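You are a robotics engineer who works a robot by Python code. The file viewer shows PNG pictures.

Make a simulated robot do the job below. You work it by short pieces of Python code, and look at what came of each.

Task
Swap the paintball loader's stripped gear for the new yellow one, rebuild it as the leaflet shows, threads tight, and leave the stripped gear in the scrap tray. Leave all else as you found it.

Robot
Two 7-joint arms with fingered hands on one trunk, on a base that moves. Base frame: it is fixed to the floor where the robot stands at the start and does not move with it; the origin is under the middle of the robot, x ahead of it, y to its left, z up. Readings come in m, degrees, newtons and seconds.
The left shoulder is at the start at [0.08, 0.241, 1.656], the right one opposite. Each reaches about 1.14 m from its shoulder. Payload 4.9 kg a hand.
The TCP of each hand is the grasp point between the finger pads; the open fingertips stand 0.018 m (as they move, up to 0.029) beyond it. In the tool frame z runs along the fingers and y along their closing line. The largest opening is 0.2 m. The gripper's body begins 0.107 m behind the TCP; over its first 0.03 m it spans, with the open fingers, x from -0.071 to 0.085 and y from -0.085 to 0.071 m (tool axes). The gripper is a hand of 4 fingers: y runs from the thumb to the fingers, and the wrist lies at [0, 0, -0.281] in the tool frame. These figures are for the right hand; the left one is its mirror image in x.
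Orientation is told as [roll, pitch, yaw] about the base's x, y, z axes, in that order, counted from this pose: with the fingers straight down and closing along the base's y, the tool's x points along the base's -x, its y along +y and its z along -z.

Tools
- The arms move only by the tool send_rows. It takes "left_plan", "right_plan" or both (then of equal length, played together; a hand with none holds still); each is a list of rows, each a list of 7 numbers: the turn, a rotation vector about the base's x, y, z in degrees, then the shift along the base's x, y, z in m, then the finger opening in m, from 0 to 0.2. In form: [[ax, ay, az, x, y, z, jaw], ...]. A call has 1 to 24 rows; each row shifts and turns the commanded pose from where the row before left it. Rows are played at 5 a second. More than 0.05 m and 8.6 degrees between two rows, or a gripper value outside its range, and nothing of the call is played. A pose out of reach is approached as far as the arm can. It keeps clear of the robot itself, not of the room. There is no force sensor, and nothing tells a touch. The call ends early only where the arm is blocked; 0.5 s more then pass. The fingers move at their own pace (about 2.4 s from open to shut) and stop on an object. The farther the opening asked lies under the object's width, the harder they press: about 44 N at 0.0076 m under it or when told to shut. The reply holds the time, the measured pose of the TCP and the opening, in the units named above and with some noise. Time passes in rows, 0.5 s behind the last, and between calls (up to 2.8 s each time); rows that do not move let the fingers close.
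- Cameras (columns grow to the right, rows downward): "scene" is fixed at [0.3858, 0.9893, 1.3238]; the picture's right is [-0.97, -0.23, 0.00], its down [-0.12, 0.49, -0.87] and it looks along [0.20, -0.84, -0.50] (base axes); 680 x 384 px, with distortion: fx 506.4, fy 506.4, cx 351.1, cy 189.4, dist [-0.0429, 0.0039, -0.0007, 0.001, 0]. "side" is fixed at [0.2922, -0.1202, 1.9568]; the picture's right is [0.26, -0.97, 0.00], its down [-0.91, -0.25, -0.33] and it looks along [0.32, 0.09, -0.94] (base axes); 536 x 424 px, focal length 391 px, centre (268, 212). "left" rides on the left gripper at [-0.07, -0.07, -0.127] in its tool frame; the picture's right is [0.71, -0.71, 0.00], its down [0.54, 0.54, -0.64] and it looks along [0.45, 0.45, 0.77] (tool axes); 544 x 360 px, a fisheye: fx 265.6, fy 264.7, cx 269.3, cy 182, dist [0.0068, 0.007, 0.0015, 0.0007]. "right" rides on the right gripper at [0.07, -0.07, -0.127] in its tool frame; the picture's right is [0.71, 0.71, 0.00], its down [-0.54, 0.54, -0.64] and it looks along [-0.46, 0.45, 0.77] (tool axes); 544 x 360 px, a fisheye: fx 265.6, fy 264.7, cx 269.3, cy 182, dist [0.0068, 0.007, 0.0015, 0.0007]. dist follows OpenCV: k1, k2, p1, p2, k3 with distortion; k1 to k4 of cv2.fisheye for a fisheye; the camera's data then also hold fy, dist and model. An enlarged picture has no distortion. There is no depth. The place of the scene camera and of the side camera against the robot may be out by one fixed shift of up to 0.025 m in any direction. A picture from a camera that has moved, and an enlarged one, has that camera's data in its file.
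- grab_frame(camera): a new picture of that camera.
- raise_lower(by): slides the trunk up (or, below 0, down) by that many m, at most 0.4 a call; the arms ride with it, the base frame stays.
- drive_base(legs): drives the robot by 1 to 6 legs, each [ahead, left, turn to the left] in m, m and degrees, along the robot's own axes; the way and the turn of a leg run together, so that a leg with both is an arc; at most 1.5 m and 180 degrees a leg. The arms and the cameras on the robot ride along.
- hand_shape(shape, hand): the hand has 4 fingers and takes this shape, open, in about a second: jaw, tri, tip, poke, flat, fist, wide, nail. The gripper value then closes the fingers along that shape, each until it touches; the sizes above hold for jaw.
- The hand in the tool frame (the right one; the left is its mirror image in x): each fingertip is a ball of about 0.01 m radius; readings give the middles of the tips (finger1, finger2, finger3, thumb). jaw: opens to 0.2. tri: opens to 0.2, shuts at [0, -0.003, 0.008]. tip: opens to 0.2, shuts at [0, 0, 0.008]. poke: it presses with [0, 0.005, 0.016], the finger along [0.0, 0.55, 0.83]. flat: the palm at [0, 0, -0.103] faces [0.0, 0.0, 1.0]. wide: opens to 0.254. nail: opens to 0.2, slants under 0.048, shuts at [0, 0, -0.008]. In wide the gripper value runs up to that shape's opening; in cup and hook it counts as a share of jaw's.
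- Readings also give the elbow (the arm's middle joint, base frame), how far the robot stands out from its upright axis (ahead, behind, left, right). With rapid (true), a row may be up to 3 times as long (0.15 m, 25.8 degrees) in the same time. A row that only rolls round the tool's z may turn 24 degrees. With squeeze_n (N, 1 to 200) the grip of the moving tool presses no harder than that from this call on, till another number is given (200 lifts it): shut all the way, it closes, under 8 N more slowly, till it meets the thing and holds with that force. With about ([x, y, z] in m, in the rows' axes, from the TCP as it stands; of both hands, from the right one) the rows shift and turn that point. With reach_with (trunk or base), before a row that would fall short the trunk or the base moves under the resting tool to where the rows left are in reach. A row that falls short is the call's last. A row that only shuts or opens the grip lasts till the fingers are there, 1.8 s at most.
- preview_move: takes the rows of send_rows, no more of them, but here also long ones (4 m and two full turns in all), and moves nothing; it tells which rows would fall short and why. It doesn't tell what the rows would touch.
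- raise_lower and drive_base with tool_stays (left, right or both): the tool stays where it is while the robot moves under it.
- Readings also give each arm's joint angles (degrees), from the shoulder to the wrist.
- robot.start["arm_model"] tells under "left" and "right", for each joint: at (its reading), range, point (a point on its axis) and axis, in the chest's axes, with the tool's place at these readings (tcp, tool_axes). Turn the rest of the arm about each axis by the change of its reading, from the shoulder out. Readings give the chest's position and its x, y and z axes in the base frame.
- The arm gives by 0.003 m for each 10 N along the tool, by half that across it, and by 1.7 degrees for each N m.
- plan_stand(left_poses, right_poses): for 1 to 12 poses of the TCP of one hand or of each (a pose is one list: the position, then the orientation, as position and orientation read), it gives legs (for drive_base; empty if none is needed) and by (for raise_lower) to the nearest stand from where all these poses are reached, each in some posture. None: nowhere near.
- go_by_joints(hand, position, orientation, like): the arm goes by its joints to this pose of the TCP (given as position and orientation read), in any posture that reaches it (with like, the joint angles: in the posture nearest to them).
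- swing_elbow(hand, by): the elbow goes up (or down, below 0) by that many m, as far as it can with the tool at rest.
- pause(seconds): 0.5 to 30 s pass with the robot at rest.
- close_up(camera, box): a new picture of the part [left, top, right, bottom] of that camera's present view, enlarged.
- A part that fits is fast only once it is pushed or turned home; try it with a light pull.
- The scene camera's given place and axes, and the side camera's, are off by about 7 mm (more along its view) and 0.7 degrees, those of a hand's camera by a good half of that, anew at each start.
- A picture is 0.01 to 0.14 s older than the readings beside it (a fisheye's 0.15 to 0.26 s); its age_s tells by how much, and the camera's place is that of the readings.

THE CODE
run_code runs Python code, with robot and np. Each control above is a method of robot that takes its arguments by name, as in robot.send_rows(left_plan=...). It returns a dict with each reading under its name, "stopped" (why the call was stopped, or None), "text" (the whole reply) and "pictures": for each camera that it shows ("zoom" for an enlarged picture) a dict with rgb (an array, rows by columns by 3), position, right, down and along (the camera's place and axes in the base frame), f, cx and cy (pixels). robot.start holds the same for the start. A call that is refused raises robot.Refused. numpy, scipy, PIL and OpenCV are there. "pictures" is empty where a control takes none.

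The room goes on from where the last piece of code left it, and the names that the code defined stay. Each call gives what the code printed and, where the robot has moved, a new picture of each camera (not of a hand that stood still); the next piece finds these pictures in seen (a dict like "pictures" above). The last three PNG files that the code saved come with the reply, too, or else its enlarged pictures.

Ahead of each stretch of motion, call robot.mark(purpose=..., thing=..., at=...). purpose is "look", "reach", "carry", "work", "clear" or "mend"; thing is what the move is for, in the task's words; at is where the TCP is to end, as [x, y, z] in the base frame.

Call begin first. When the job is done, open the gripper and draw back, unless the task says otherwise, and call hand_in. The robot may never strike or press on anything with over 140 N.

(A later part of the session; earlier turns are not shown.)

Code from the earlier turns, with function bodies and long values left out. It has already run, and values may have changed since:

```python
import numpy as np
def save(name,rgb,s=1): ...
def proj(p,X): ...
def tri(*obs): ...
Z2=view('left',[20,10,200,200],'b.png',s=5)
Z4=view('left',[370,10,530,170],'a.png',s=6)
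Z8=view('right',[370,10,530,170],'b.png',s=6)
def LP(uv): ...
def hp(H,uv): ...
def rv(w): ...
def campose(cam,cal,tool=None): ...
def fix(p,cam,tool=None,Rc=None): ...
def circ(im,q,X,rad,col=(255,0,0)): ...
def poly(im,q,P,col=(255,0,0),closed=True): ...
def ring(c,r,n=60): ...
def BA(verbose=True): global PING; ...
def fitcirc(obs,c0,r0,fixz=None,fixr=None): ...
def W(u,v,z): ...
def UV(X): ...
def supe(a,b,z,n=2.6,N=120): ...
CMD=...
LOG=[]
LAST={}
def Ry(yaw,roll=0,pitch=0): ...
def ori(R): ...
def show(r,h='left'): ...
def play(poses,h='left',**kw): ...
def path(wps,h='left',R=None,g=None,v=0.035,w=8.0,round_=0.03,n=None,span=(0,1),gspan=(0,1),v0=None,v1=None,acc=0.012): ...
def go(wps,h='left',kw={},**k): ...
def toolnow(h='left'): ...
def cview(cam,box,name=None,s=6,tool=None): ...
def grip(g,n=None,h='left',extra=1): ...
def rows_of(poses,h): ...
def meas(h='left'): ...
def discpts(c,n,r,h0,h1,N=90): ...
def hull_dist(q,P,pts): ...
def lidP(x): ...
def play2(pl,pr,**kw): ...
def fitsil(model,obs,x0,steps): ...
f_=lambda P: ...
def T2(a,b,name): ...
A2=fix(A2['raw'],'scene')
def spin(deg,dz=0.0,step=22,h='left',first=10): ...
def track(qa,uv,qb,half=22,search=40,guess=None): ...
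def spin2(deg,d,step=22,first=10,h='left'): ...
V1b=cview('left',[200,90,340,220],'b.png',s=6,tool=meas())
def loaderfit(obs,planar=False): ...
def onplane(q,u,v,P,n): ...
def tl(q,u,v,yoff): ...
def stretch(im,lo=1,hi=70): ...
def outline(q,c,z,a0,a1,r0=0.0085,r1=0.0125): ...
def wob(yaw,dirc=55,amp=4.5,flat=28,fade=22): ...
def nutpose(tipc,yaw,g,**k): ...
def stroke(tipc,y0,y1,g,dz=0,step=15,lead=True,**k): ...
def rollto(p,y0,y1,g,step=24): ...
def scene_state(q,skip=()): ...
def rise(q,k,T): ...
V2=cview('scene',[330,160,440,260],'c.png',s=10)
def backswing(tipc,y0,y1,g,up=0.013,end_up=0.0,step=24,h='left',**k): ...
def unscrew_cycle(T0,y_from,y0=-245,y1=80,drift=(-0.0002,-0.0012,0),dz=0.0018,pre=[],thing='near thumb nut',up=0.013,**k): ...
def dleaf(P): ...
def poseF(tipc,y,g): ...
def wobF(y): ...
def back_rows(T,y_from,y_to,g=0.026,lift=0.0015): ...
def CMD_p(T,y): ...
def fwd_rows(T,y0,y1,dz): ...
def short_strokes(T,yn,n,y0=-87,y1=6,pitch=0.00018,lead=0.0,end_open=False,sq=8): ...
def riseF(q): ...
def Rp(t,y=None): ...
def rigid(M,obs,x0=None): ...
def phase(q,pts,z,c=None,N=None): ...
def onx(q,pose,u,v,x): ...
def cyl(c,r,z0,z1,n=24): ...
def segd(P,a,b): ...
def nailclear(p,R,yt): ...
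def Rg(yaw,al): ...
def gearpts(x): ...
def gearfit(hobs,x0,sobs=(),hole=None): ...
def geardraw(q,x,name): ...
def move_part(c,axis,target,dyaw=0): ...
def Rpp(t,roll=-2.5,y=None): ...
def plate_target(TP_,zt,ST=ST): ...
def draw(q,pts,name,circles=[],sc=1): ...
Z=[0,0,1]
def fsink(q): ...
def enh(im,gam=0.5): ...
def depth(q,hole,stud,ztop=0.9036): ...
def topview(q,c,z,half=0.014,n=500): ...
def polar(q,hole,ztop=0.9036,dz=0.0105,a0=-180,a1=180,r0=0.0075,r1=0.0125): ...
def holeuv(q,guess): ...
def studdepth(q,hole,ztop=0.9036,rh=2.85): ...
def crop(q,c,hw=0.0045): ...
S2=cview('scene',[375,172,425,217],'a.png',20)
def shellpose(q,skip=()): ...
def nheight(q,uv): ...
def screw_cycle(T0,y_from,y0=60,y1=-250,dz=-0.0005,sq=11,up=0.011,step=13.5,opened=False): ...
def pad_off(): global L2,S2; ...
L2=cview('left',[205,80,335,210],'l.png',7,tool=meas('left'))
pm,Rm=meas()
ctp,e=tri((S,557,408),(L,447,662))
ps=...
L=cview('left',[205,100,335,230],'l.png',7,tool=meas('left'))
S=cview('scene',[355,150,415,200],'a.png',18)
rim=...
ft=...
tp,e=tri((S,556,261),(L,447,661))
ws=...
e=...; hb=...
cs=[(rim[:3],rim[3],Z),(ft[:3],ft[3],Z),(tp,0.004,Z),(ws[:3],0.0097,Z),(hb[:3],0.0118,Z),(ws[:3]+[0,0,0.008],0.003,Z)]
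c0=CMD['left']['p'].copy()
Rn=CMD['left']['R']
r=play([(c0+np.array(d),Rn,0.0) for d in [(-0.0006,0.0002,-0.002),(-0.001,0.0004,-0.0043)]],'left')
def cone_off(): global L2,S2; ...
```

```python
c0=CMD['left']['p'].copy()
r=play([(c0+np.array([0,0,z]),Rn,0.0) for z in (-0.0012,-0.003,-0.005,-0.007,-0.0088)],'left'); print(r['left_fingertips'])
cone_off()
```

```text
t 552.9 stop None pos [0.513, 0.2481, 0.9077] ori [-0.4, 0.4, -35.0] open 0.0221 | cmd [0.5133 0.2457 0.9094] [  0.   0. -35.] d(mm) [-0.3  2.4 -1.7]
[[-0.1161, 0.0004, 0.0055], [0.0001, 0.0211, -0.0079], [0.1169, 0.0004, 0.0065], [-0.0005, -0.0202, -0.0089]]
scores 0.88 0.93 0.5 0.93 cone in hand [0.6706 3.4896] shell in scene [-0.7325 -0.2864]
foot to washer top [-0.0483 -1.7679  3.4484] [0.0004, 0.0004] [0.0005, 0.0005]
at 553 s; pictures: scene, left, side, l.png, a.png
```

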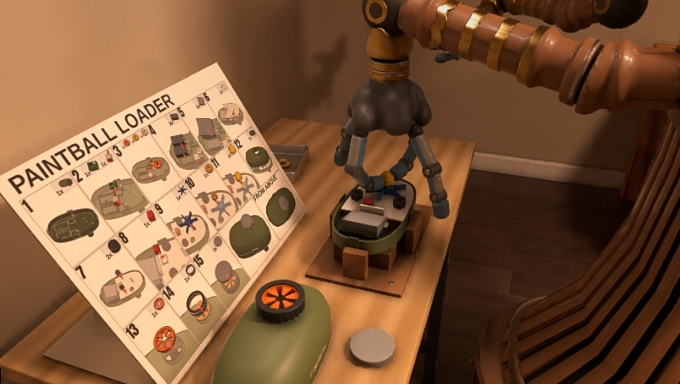

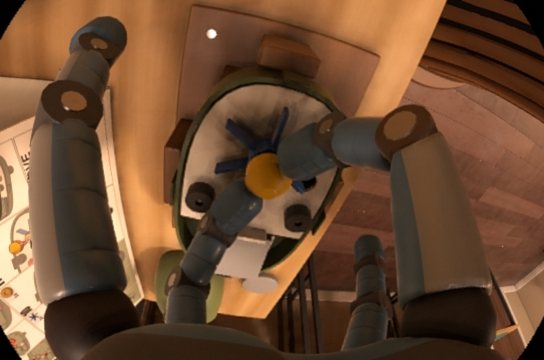

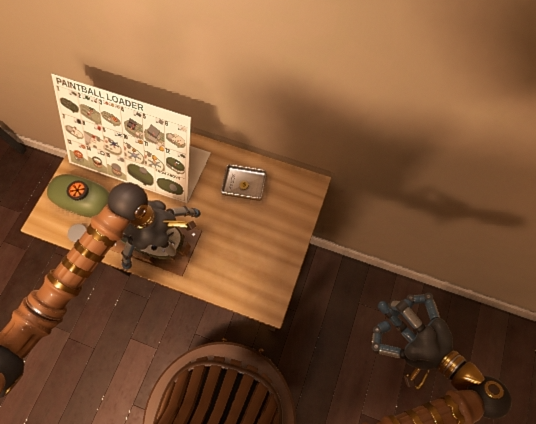

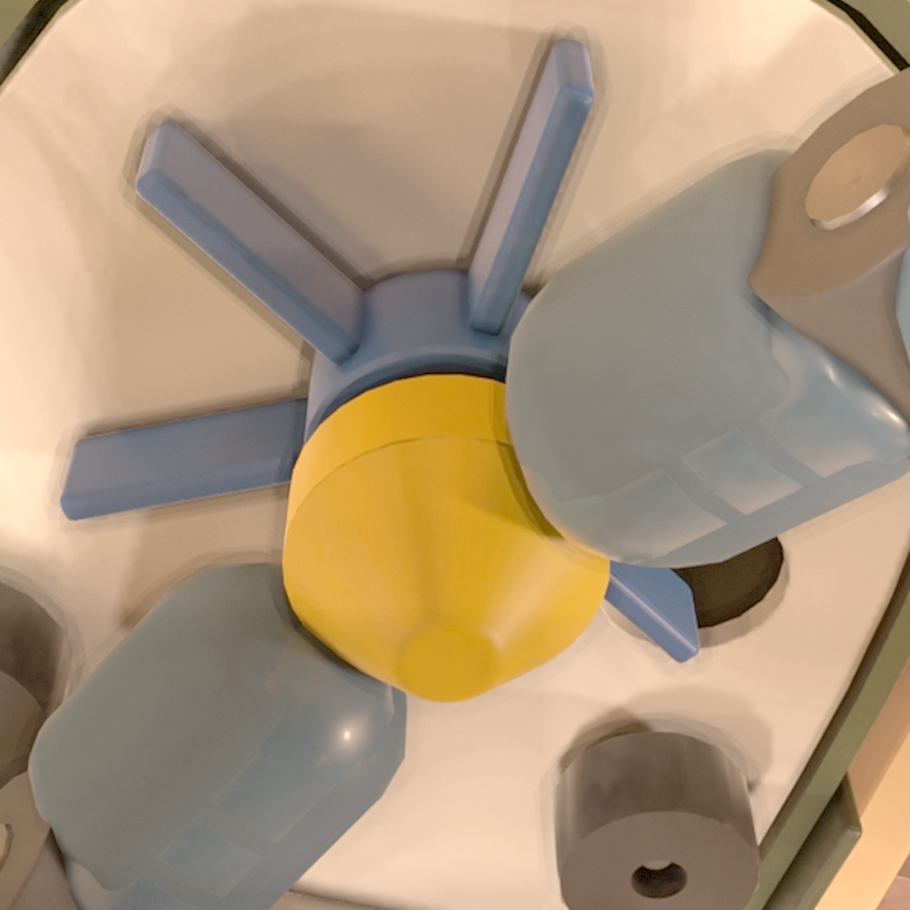

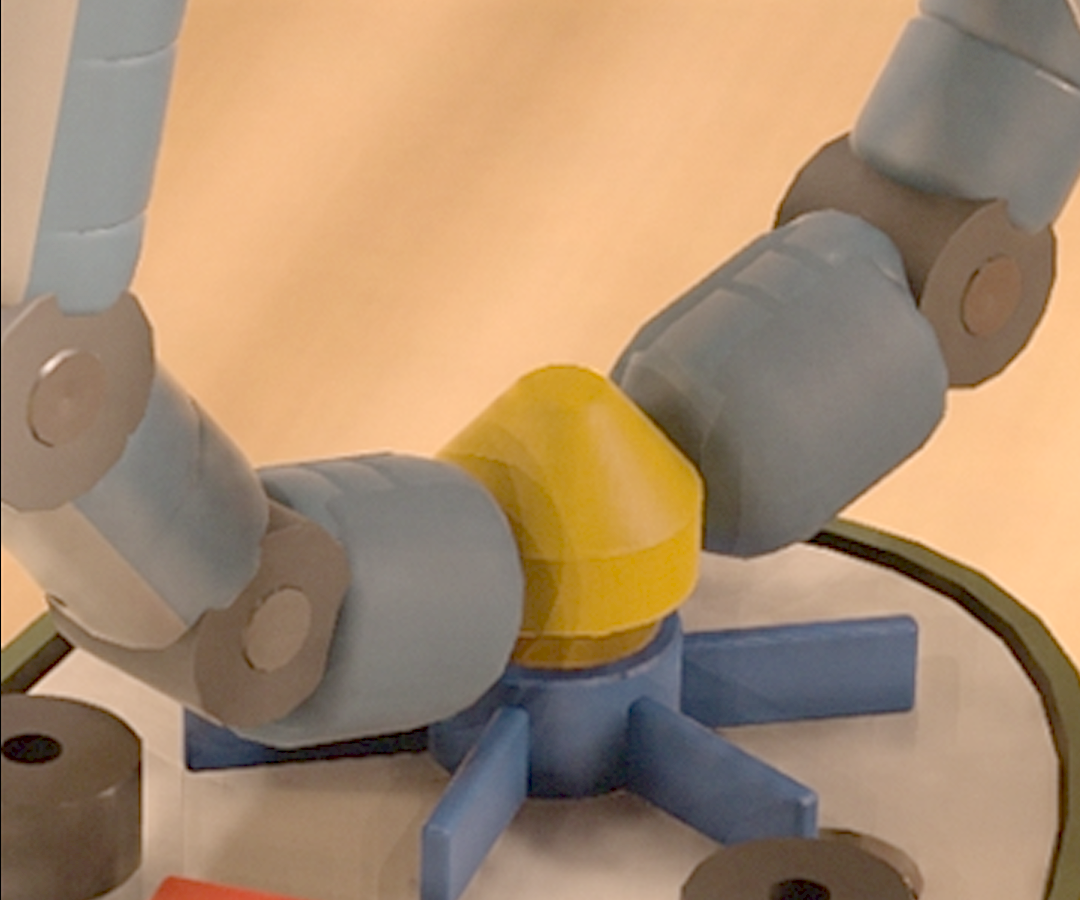

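```python
import inspect
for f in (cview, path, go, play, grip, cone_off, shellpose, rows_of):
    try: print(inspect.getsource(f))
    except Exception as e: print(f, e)
print(CMD['left'])
qs=cview('scene',[355,150,415,200],'s_now',18)
ql=cview('left',[205,100,335,230],'l_now',7,tool=meas('left'))
```

```text
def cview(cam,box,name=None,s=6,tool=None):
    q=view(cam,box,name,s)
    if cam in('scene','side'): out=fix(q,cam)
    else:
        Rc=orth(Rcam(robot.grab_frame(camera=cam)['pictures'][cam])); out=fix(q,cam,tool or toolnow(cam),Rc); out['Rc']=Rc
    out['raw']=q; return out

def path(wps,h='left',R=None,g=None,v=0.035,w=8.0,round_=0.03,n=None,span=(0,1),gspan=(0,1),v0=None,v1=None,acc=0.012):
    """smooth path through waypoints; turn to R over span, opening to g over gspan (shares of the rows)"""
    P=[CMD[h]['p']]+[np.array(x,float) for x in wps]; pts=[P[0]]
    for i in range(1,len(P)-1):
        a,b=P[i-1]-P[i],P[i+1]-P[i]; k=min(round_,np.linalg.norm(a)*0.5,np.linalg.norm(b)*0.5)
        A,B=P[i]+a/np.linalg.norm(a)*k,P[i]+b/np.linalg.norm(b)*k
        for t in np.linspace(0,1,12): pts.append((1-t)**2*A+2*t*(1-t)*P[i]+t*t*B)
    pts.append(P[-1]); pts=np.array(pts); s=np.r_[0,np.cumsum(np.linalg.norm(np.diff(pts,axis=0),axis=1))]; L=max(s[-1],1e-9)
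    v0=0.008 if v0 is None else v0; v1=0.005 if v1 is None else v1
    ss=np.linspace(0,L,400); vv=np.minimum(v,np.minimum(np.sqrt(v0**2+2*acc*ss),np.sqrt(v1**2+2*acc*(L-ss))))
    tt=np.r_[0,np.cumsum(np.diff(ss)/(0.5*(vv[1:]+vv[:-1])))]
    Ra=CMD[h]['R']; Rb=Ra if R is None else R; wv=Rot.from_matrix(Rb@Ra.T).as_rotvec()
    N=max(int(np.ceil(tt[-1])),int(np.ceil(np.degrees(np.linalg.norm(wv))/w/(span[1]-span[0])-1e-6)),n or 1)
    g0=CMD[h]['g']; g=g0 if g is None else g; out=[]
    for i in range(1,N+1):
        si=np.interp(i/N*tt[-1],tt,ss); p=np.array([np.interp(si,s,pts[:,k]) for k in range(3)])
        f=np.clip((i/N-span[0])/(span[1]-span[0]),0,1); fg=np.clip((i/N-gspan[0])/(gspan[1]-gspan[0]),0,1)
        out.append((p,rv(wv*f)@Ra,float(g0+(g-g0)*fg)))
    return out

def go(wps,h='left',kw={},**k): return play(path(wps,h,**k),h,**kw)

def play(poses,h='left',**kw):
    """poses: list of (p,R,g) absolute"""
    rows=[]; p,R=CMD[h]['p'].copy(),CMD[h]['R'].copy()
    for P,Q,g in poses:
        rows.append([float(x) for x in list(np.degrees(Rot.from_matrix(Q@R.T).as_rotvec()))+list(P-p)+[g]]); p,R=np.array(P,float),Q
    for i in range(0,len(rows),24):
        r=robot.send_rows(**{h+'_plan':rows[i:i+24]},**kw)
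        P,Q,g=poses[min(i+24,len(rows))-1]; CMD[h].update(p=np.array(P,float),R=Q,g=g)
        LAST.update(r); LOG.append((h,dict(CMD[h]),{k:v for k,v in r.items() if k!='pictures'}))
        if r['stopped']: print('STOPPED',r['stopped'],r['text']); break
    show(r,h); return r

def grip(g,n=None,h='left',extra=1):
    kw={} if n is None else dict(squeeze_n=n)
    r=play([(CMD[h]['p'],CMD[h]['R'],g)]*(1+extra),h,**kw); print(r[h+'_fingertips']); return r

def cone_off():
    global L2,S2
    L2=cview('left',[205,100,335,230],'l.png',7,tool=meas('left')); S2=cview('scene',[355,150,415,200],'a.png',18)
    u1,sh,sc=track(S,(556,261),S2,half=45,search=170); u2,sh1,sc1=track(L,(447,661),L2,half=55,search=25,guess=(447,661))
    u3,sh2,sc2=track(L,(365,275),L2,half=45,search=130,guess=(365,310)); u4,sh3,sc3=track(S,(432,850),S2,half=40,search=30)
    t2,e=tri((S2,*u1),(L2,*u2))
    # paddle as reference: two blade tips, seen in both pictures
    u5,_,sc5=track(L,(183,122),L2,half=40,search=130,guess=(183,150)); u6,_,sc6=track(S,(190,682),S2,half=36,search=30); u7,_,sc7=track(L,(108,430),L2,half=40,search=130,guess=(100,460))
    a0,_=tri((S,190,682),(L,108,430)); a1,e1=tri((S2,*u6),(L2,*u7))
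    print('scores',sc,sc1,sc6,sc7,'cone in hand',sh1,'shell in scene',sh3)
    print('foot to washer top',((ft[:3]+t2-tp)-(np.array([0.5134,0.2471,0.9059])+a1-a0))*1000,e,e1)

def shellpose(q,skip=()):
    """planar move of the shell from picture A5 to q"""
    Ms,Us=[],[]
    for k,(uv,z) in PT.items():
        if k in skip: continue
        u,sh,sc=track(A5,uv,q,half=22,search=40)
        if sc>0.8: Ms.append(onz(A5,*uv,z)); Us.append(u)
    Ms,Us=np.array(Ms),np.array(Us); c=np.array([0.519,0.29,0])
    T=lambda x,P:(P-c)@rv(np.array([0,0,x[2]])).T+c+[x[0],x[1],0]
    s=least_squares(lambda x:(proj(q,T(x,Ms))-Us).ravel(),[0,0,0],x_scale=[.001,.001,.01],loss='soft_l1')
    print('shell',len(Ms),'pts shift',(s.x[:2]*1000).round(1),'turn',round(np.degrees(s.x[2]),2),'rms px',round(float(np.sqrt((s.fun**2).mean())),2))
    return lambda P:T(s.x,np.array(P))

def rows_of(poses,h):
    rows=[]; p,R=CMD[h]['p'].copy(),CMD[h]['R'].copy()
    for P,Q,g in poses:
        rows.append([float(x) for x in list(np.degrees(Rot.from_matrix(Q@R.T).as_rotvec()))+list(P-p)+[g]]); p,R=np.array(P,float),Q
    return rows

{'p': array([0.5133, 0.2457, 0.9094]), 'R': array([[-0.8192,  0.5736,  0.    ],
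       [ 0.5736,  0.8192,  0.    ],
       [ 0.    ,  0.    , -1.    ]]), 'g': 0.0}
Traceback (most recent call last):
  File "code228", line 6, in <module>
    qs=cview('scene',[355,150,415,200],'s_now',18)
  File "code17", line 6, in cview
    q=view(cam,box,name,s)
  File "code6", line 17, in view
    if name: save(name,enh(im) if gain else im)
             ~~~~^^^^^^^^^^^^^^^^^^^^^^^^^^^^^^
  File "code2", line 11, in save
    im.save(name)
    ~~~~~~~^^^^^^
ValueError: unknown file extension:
at 553 s; pictures: 2503_zoom.png
```

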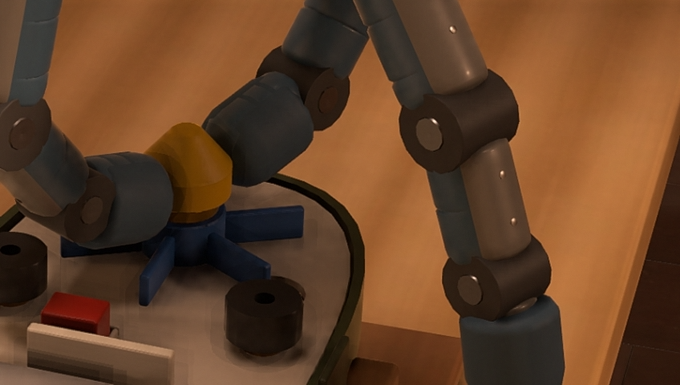

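```python
qs=cview('scene',[355,150,415,200],'a.png',18)
ql=cview('left',[205,100,335,230],'l.png',7,tool=meas('left'))
qd=cview('side',[100,195,210,280],'b.png',10)
print(LAST['left_fingertips'], LAST['left_opening'] if 'left_opening' in LAST else [k for k in LAST])
```

```text
[[-0.1161, 0.0004, 0.0055], [0.0001, 0.0211, -0.0079], [0.1169, 0.0004, 0.0065], [-0.0005, -0.0202, -0.0089]] 0.0221
at 553 s; pictures: a.png, l.png, b.png
```

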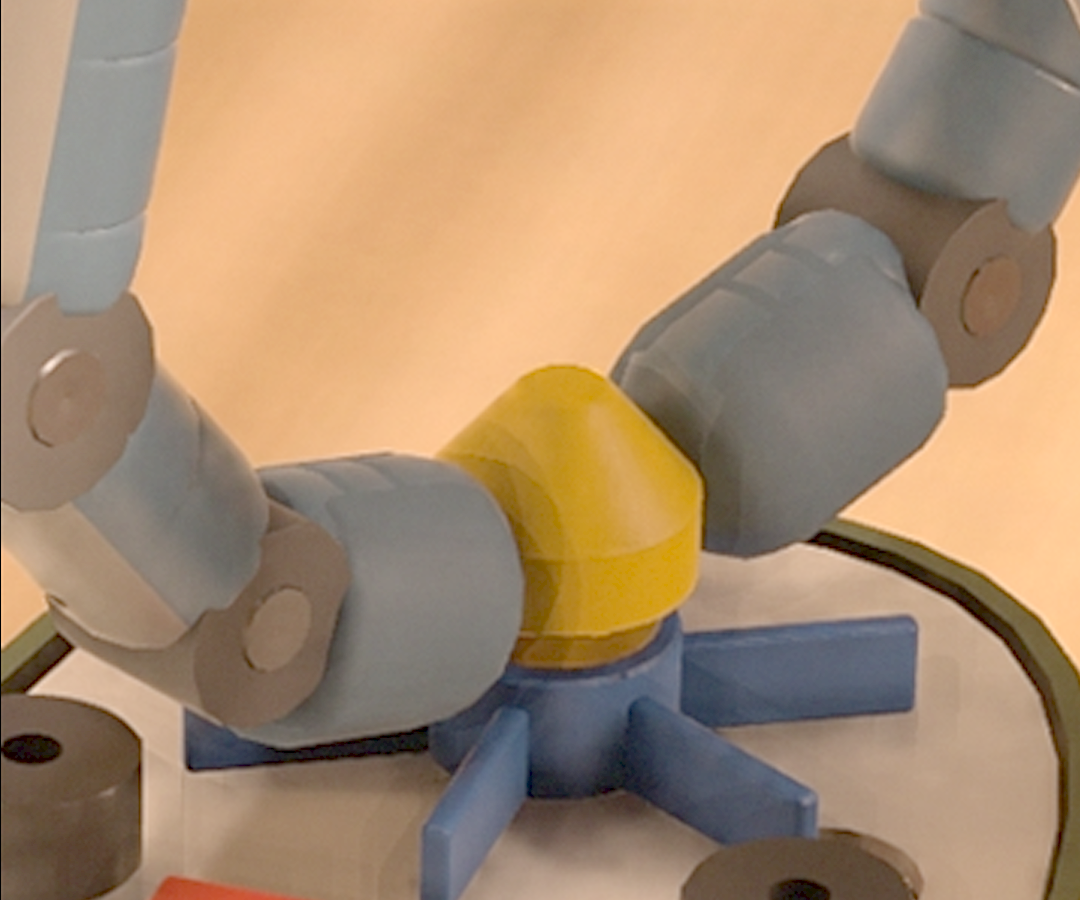

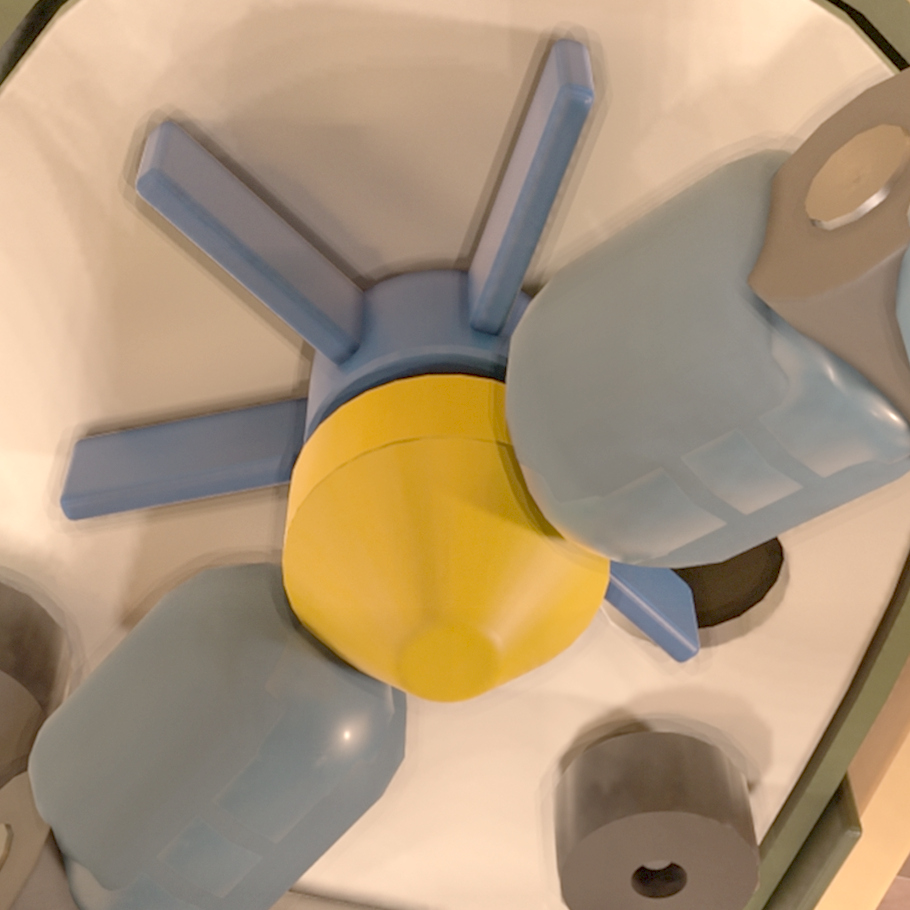

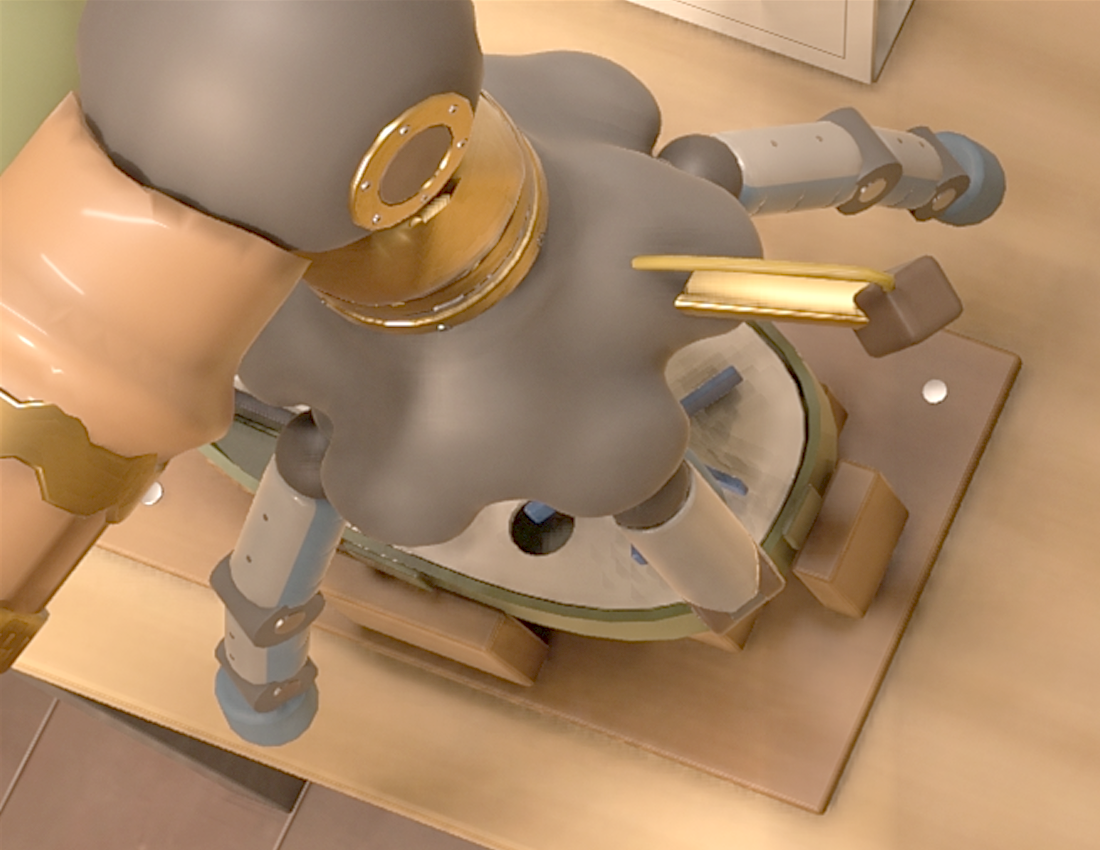

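```python
names=[(k,v['rgb'].shape,np.round(v['position'],3).tolist()) for k,v in list(globals().items()) if isinstance(v,dict) and 'rgb' in v and 'position' in v]
for n in names: print(n)
save('c.png',enh(V1b['rgb']))
import os
fs=sorted([f for f in os.listdir('.') if f.endswith('.png')],key=os.path.getmtime); print(len(fs),fs[:80])
```

```text
('L2', (910, 910, 3), [0.531, 0.155, 1.029])
('A0', (1200, 1380, 3), [0.386, 0.989, 1.324])
('B0', (840, 1200, 3), [0.292, -0.12, 1.957])
('C0', (800, 1300, 3), [0.555, 0.259, 1.138])
('Z2', (950, 900, 3), [0.555, 0.259, 1.138])
('Z3', (740, 1380, 3), [0.292, -0.12, 1.957])
('Z4', (960, 960, 3), [0.555, 0.259, 1.138])
('Z5', (600, 1400, 3), [0.555, 0.259, 1.138])
('Z6', (780, 696, 3), [0.292, -0.12, 1.957])
('Z7', (840, 840, 3), [0.592, -0.611, 1.219])
('Z8', (960, 960, 3), [0.592, -0.611, 1.219])
('Z9', (960, 880, 3), [0.292, -0.12, 1.957])
('L3', (880, 880, 3), [0.521, 0.209, 1.033])
('Z10', (1050, 1220, 3), [0.592, -0.611, 1.219])
('q2', (1020, 1320, 3), [0.297, -0.121, 1.969])
('q', (880, 880, 3), [0.39, 0.294, 1.031])
('qA', (1200, 1380, 3), [0.396, 0.978, 1.32])
('qB', (840, 1200, 3), [0.298, -0.12, 1.969])
('qC', (800, 1300, 3), [0.553, 0.262, 1.131])
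('qR', (1050, 1220, 3), [0.591, -0.609, 1.216])
('V1', (1100, 1200, 3), [0.43, 0.373, 1.06])
('V2', (1000, 1100, 3), [0.395, 0.977, 1.321])
('P1', (360, 544, 3), [0.517, 0.346, 1.072])
('SHELL_V', (1000, 1000, 3), [0.509, 0.178, 1.096])
('SHELL_SC', (1140, 960, 3), [0.396, 0.978, 1.32])
('V3', (1040, 1160, 3), [0.292, 0.075, 0.87])
('V4', (910, 910, 3), [0.297, -0.121, 1.969])
('A', (1000, 1100, 3), [0.395, 0.977, 1.321])
('B', (1020, 1320, 3), [0.297, -0.121, 1.969])
('Vb', (880, 880, 3), [0.565, 0.327, 1.036])
('B1', (510, 660, 3), [0.298, -0.12, 1.969])
('B2', (1020, 1320, 3), [0.297, -0.121, 1.969])
('A2', (1100, 1150, 3), [0.395, 0.977, 1.321])
('V1b', (780, 840, 3), [0.605, 0.29, 1.043])
('Vc', (880, 880, 3), [0.566, 0.327, 1.037])
('A3', (1000, 1100, 3), [0.395, 0.977, 1.321])
('B3', (1020, 1320, 3), [0.297, -0.121, 1.969])
('PAD_V0', (960, 1020, 3), [0.441, 0.182, 1.01])
('Va', (880, 880, 3), [0.501, 0.388, 1.043])
('Vs', (720, 720, 3), [0.395, 0.977, 1.321])
('q1', (1000, 1100, 3), [0.395, 0.977, 1.321])
('q3', (1050, 1150, 3), [0.571, 0.195, 1.073])
('qs', (900, 1080, 3), [0.395, 0.977, 1.321])
('qa', (900, 960, 3), [0.395, 0.977, 1.321])
('qb', (960, 800, 3), [0.297, -0.121, 1.969])
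('q1b', (1000, 1100, 3), [0.395, 0.977, 1.321])
('q3a', (920, 1200, 3), [0.578, 0.26, 1.034])
('q1a', (1000, 1100, 3), [0.395, 0.977, 1.321])
('A4', (1000, 1100, 3), [0.395, 0.977, 1.321])
('B4', (1020, 1320, 3), [0.297, -0.121, 1.969])
('A5', (1000, 1100, 3), [0.395, 0.977, 1.321])
('B5', (1020, 1320, 3), [0.297, -0.121, 1.969])
('ql', (910, 910, 3), [0.531, 0.155, 1.029])
('PLATE_SIDE', (1080, 1080, 3), [0.297, -0.121, 1.969])
('QG', (1020, 840, 3), [0.598, 0.203, 1.059])
('qn', (920, 1200, 3), [0.577, 0.267, 1.065])
('qq', (1080, 1200, 3), [0.597, 0.203, 1.021])
('L', (910, 910, 3), [0.532, 0.153, 1.041])
('q3p', (1080, 840, 3), [0.602, 0.197, 1.008])
('qz', (700, 980, 3), [0.395, 0.977, 1.321])
('A6', (1000, 1100, 3), [0.395, 0.977, 1.321])
('qn_', (500, 600, 3), [0.395, 0.977, 1.321])
('qg0', (960, 840, 3), [0.657, -0.065, 0.953])
('qw', (1020, 960, 3), [0.6, 0.196, 1.017])
('A7', (800, 1040, 3), [0.395, 0.977, 1.321])
('A8', (1000, 1100, 3), [0.395, 0.977, 1.321])
('B8', (1020, 1320, 3), [0.297, -0.121, 1.969])
('q1b_', (1000, 1100, 3), [0.395, 0.977, 1.321])
('S', (900, 1080, 3), [0.395, 0.977, 1.321])
('S2', (900, 1080, 3), [0.395, 0.977, 1.321])
('S3', (900, 1000, 3), [0.395, 0.977, 1.321])
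('S4', (900, 1000, 3), [0.395, 0.977, 1.321])
('S5', (900, 1000, 3), [0.395, 0.977, 1.321])
('S6', (900, 1000, 3), [0.395, 0.977, 1.321])
('S7', (900, 1000, 3), [0.395, 0.977, 1.321])
('Lz', (880, 880, 3), [0.493, 0.209, 1.025])
('Anow', (1000, 1100, 3), [0.395, 0.977, 1.321])
('Lz2', (880, 880, 3), [0.622, 0.23, 1.036])
('La', (720, 720, 3), [0.623, 0.227, 1.033])
('Lb', (720, 720, 3), [0.606, 0.21, 1.033])
('Lc', (720, 720, 3), [0.595, 0.201, 1.031])
('Ld', (720, 720, 3), [0.584, 0.191, 1.03])
('q_', (880, 880, 3), [0.576, 0.188, 1.027])
('Le', (720, 720, 3), [0.503, 0.198, 1.027])
('Lz3', (880, 880, 3), [0.622, 0.221, 1.036])
('Ln', (880, 880, 3), [0.576, 0.188, 1.027])
('S4n', (900, 1000, 3), [0.395, 0.977, 1.321])
('A1_', (1000, 1100, 3), [0.395, 0.977, 1.321])
('Lq', (720, 720, 3), [0.404, 0.352, 1.03])
('Bt', (1080, 1080, 3), [0.297, -0.121, 1.969])
('Lc_', (720, 720, 3), [0.436, 0.177, 1.023])
('L0', (910, 910, 3), [0.529, 0.066, 0.944])
('qd', (850, 1100, 3), [0.297, -0.121, 1.969])
9 ['L1.png', 'L2.png', 'a3.png', 'a0.png', 'l0.png', 'a.png', 'l.png', 'b.png', 'c.png']
at 553 s; pictures: c.png
```

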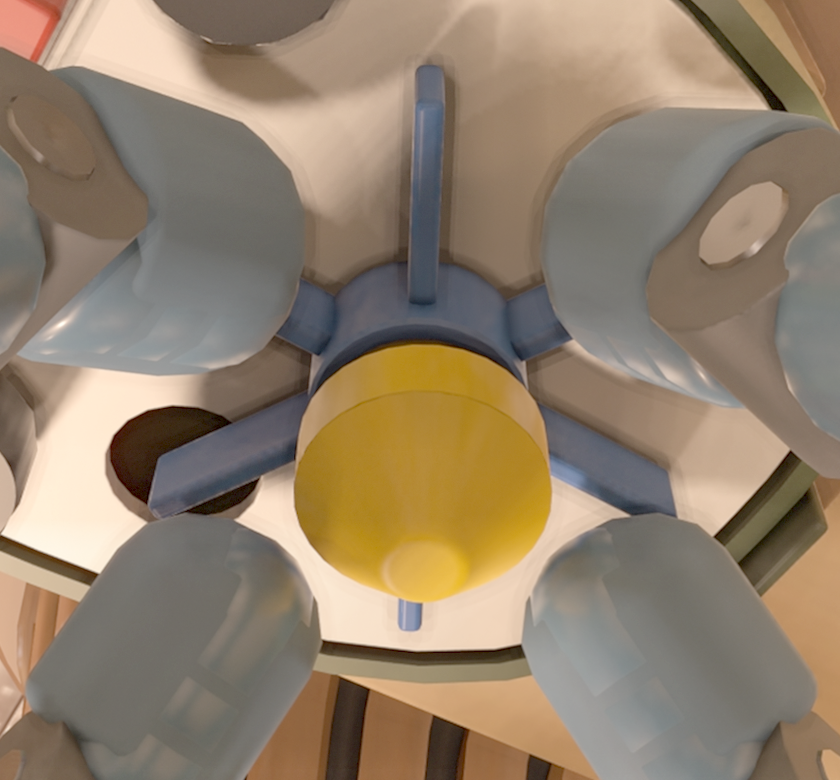

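```python
Anow=cview('scene',[330,160,440,260],None,10)
from PIL import Image
a=Image.fromarray(enh(V2['rgb'])).crop((350,0,800,450)).resize((900,900),Image.LANCZOS)
b=Image.fromarray(enh(Anow['rgb'])).crop((350,0,800,450)).resize((900,900),Image.LANCZOS)
im=Image.new('RGB',(1800,900)); im.paste(a,(0,0)); im.paste(b,(900,0)); im.save('c.png')
print({k:V2[k] for k in ('f','cx','cy')},{k:Anow[k] for k in ('f','cx','cy')}, V2['along'],Anow['along'])
```

```text
{'f': 5064.0, 'cx': 211.00000000000023, 'cy': 294.00000000000006} {'f': 5064.0, 'cx': 211.00000000000023, 'cy': 294.00000000000006} [ 0.2051 -0.8401 -0.5021] [ 0.2051 -0.8401 -0.5021]
at 553 s; pictures: c.png
```

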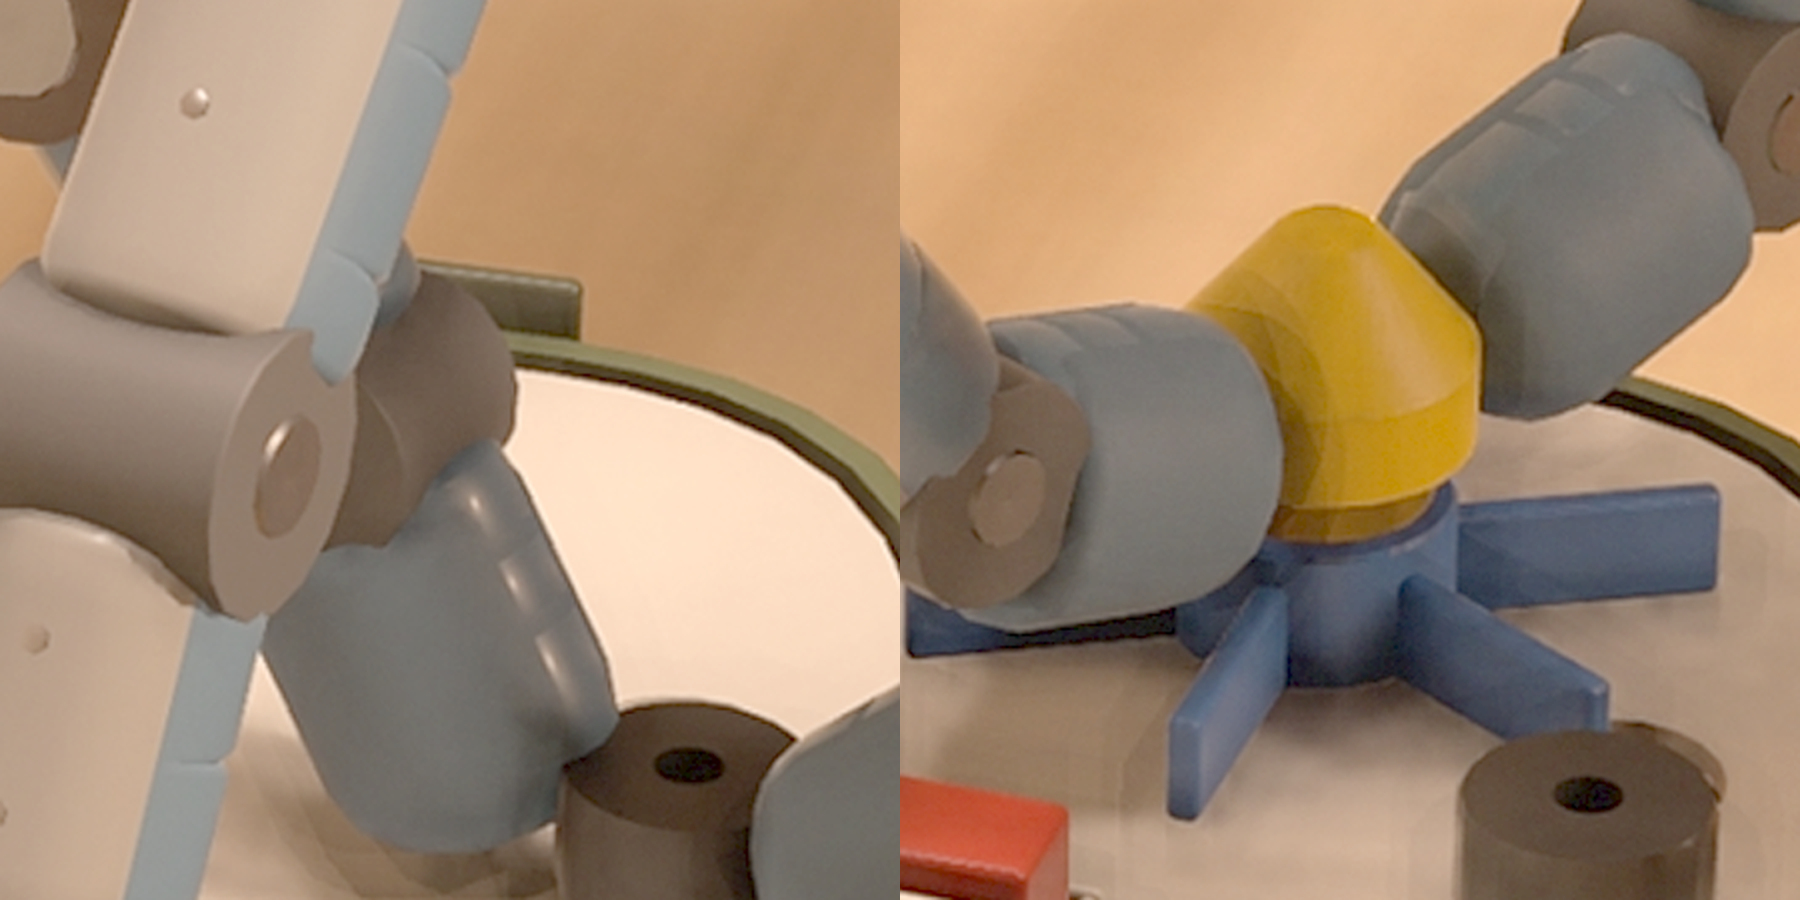

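```python
def crop_at(q,P,halfmm=35,size=600):
    uv=proj(q,np.array([P]))[0] if np.ndim(proj(q,np.array([P])))==2 else proj(q,np.array(P))
    d=np.dot(np.array(P)-q['position'],q['along']); h=halfmm/1000*q['f']/d
    return Image.fromarray(enh(q['rgb'])).crop((int(uv[0]-h),int(uv[1]-h),int(uv[0]+h),int(uv[1]+h))).resize((size,size),Image.LANCZOS)
ks=['SHELL_SC','A','A2','q1','q1a','Vs']
im=Image.new('RGB',(1800,1200))
for i,k in enumerate(ks): im.paste(crop_at(globals()[k],[0.5135,0.248,0.912],45),((i%3)*600,(i//3)*600))
im.save('c.png')
```

```text
at 553 s; pictures: c.png
```

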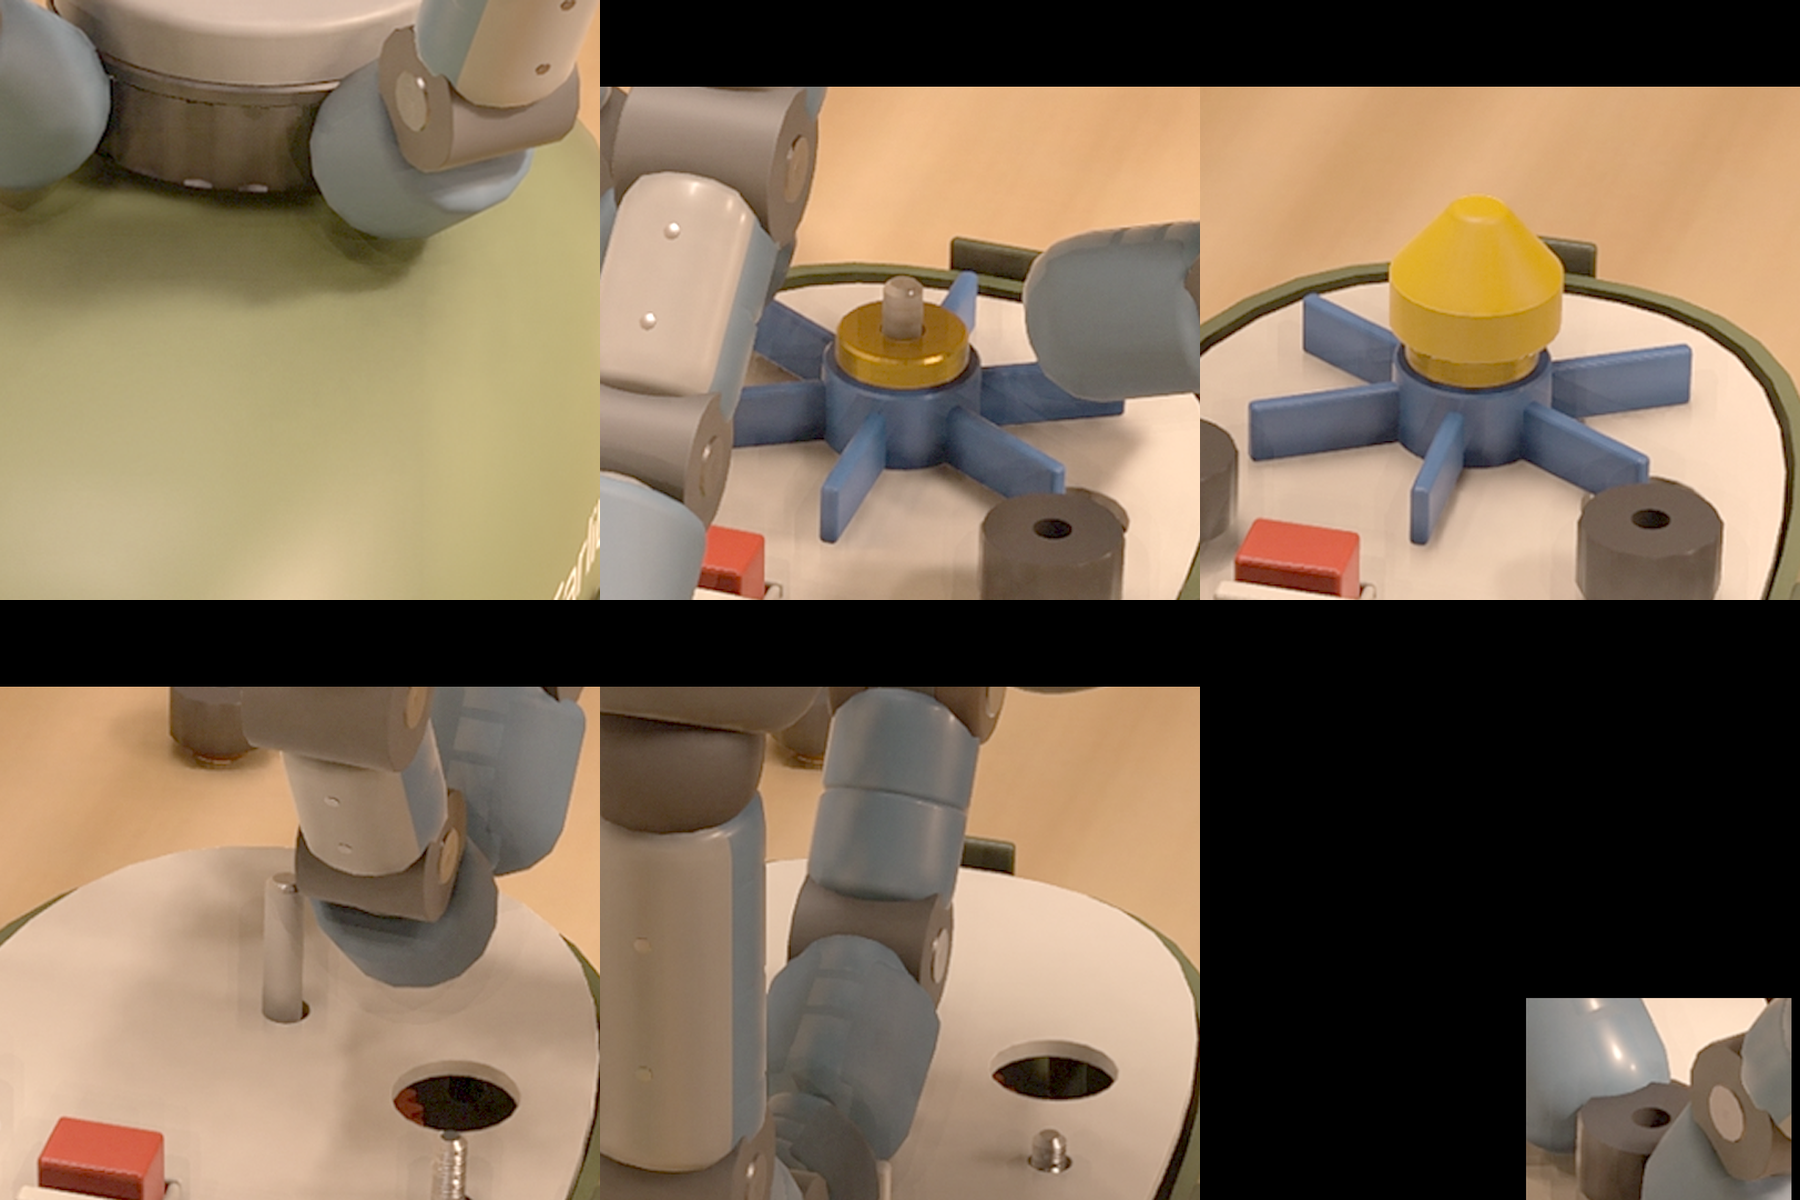

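```python
def side_by(qs_,Ps,half=22,size=800,name='c.png'):
    im=Image.new('RGB',(size*len(qs_),size))
    for i,(qq_,P) in enumerate(zip(qs_,Ps)): im.paste(crop_at(qq_,P,half,size),(i*size,0))
    im.save(name)
side_by([A2,Anow],[[0.5135,0.248,0.908]]*2,22,880)
```

```text
at 553 s; pictures: c.png
```

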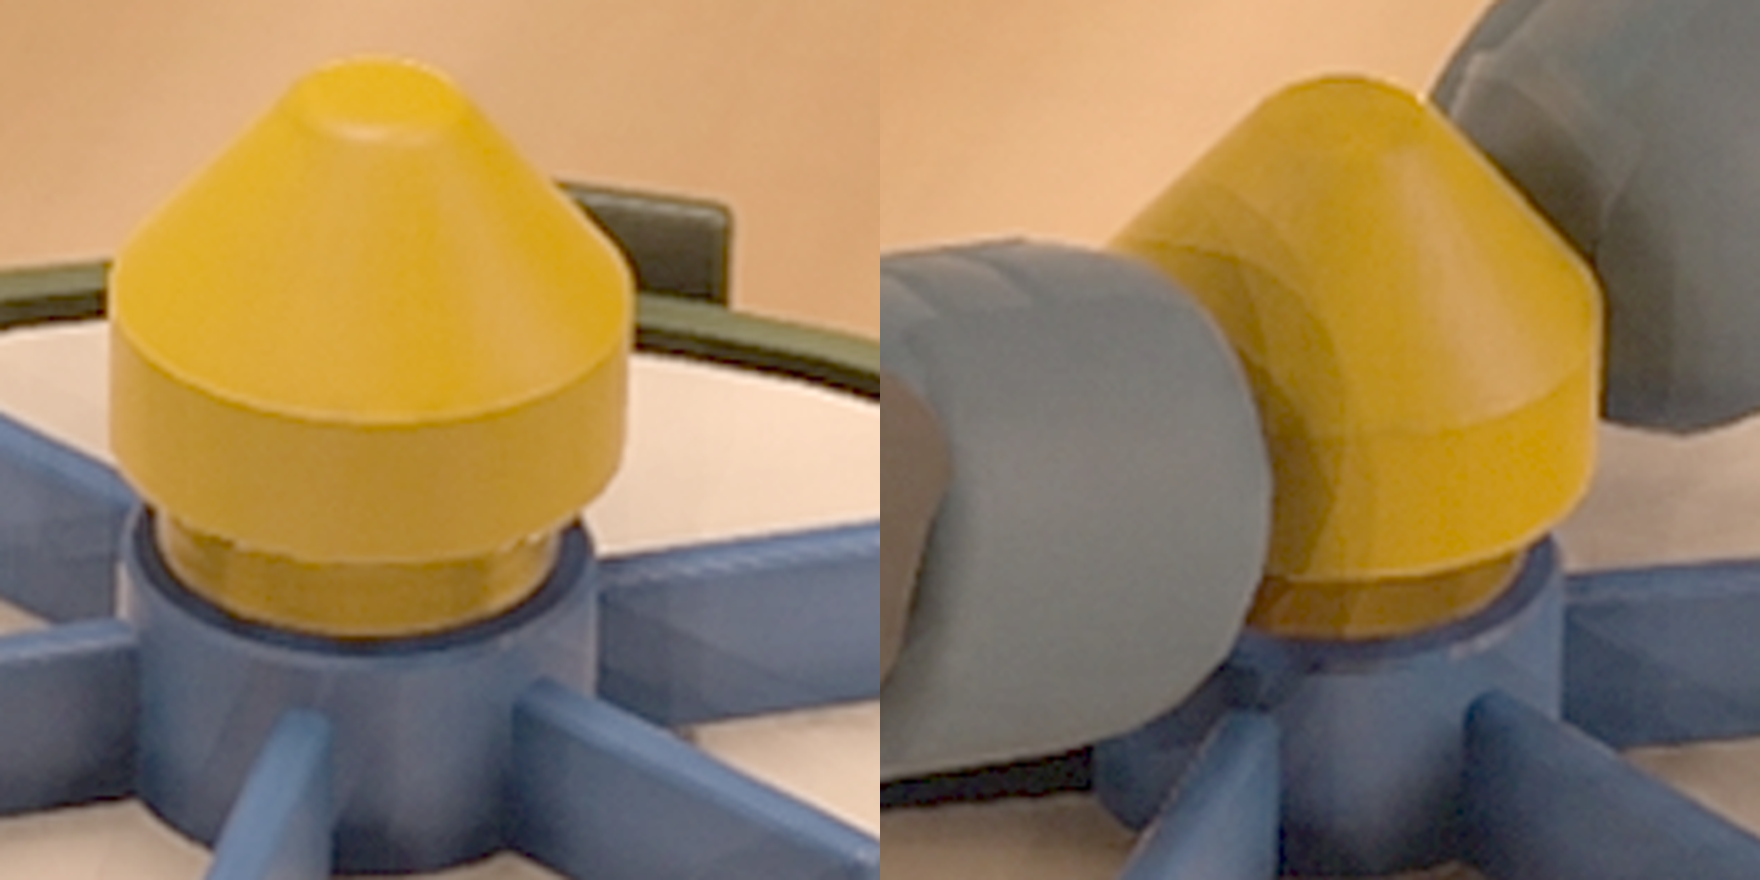

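```python
for i,(h,c,r) in enumerate(LOG[:42]):
    print(i,h,round(r.get('time',0),1) if 'time' in r else '',np.round(c['p'],4),round(c['g'],3),np.round(np.array(r[h+'_position'])-c['p'],4)*1000,r[h+'_opening'],np.round(r[h+'_orientation'],1))
print(LOG[0][2].keys())
```

```text
0 left  [0.517  0.2722 1.014 ] 0.085 [0.4 0.4 0.1] 0.0916 [  0.   0. -50.]
1 left  [0.517  0.2722 0.976 ] 0.078 [-0.4  1.5  0.9] 0.0793 [  0.   -0.2 -50. ]
2 left  [0.517  0.2722 0.976 ] 0.0 [-0.7  2.  -1.2] 0.0545 [  0.   -0.2 -50. ]
3 left  [0.517  0.2722 0.986 ] 0.0 [0.5 1.3 0.4] 0.0545 [ -0.2  -0.1 -50. ]
4 left  [0.517  0.2722 0.976 ] 0.0 [-1.9  1.6  0.8] 0.0545 [ -0.2   0.  -50. ]
5 right  [0.453  0.1769 0.8811] 0.0 [-0.8  2.4  1.5] 0.0001 [ 64.8  -0.1 -35.1]
6 right  [0.472  0.204  0.8791] 0.0 [-4.3 -4.1 -1.2] 0.0001 [ 64.5  -0.1 -35.1]
7 left  [0.5162 0.2716 1.001 ] 0.084 [-0.4  1.3  0. ] 0.0831 [ -0.1   0.1 -49.9]
8 left  [0.5282 0.2794 0.9932] 0.078 [-1.5  1.   0.7] 0.0766 [  0.    0.1 -49.9]
9 left  [0.5282 0.2794 0.9932] 0.0 [-0.6  1.  -0.1] 0.0531 [ -0.2   0.1 -49.9]
10 left  [0.5242 0.2764 1.0032] 0.0 [0.2 1.  0.2] 0.0529 [ -0.1   0.1 -49.9]
11 left  [0.477  0.53   0.8392] 0.0 [-0.7  2.1  0.3] 0.0536 [ -0.2   0.1 -49.9]
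12 left  [0.477  0.53   0.8392] 0.074 [-0.6  1.7  0.2] 0.0761 [ -0.1   0.1 -49.9]
13 left  [0.518  0.2716 0.9732] 0.074 [-1.3  2.2  0.5] 0.074 [ -0.2   0.1 -49.9]
14 left  [0.518  0.2716 0.9732] 0.0 [-1.1  1.8  0.1] 0.0539 [ -0.1   0.3 -50. ]
15 left  [0.518  0.2716 0.9812] 0.0 [ 0.8  1.7 -2. ] 0.0537 [ -0.2   0.1 -49.9]
16 left  [0.589  0.546  0.9055] 0.076 [-0.3  2.2  0.4] 0.0758 [  0.    0.1 -50. ]
17 left  [0.5173 0.2463 0.9478] 0.042 [-0.9  0.1 -1.7] 0.041 [  0.   -0.2 135.2]
18 left  [0.5186 0.2482 0.9216] 0.038 [-0.1  2.  -0.1] 0.0377 [  0.   -0.2 135.3]
19 left  [0.5186 0.2482 0.9216] 0.0 [-0.7  1.5 -1. ] 0.0207 [  0.   -0.1 135.3]
20 left  [0.5186 0.2482 0.9223] 0.0 [ 0.5 -0.1 -1.7] 0.0201 [   0.     0.  -125.4]
21 left  [0.5178 0.2485 0.922 ] 0.0 [ 1.7 -0.2  2.2] 0.0201 [ 0.   0.  69.8]
22 left  [0.5178 0.2485 0.922 ] 0.042 [ 0.8  1.1 -0.2] 0.0425 [ 0.   0.1 69.9]
23 left  [0.5162 0.2472 0.9203] 0.034 [-1.5  2.7 -1.2] 0.0373 [-0.2 -0.1  3.1]
24 left  [0.5162 0.2472 0.9203] 0.0 [-1.1  1.6  0.1] 0.0299 [-0.2 -0.1  3.1]
25 left  [0.5162 0.2472 0.9273] 0.0 [-2.3  2.5  0.1] 0.0282 [-0.2 -0.1  3.1]
26 left  [0.605  0.123  0.8395] 0.042 [-1.1  1.5 -1.3] 0.0429 [-0.3  0.   3.1]
27 left  [0.53  0.225 0.985] 0.06 [-0.6  2.6  0.3] 0.0606 [ -0.1  -0.2 -25.1]
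28 left  [0.516  0.2463 0.9448] 0.036 [-0.8  3.4 -1. ] 0.05 [ -0.3   0.  -95.5]
29 left  [0.5162 0.2468 0.8945] 0.042 [-0.4  3.4 -1.8] 0.0414 [ -0.3   3.2 -95.7]
30 left  [0.5162 0.2468 0.8945] 0.0 [-1.2  3.  -1.2] 0.02 [ -0.2   3.3 -95.7]
31 left  [0.5162 0.2468 0.9345] 0.0 [-1.3  3.3 -0.4] 0.0193 [ -0.2   3.1 -95.6]
32 left  [ 0.55   -0.055   0.8535] 0.0 [-1.6  1.2 -3. ] 0.0191 [ -0.3   3.2 -95.7]
33 left  [ 0.55   -0.058   0.8252] 0.0 [-1.2  1.8 -1.9] 0.0192 [ -0.2   3.1 -95.7]
34 left  [ 0.55   -0.058   0.8252] 0.042 [-1.5  1.9 -2.3] 0.0417 [ -0.2   3.1 -95.7]
35 left  [0.52 0.08 0.97] 0.042 [-1.2  2.3 -1.3] 0.0417 [   0.2    0.  -124.8]
36 left  [0.4845 0.2906 0.9405] 0.034 [-2.1  2.6 -1.4] 0.0409 [  0.    0.1 168.1]
37 left  [0.485  0.2915 0.9097] 0.03 [-0.5  2.8 -0.1] 0.0313 [ -0.1  -0.2 173.9]
38 left  [0.485  0.2915 0.9097] 0.0 [-0.6  2.7 -0.5] 0.0172 [ -0.1  -0.1 173.9]
39 left  [0.485  0.2915 0.91  ] 0.0 [-1.9  3.3 -1.5] 0.0169 [  -0.4   -0.1 -136.2]
40 left  [0.485  0.2915 0.91  ] 0.015 [-0.5  1.1 -0.6] 0.0168 [  -0.4   -0.2 -136.3]
41 left  [0.4855 0.2915 0.911 ] 0.015 [-5.5  2.2 -0.9] 0.0168 [ -0.2   0.2 -29.8]
dict_keys(['stopped', 'text', 'time_s', 'left_position', 'left_orientation', 'left_opening', 'left_shape', 'left_fingertips', 'left_joint angles', 'left_elbow', 'right_position', 'right_orientation', 'right_opening', 'right_shape', 'right_fingertips', 'right_joint angles', 'right_elbow', "left joints allow a turn about the tool's z of", 'trunk travel left (down, up)', 'robot x, y, heading', 'stands out', 'chest position', 'chest axes'])
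at 553 s; pictures: none, as the robot has not moved
```

```python
save('a.png',enh(Z2['rgb'])); save('b.png',enh(Z4['rgb'])); save('c.png',enh(Z8['rgb']))
```

```text
at 553 s; pictures: a.png, b.png, c.png
```

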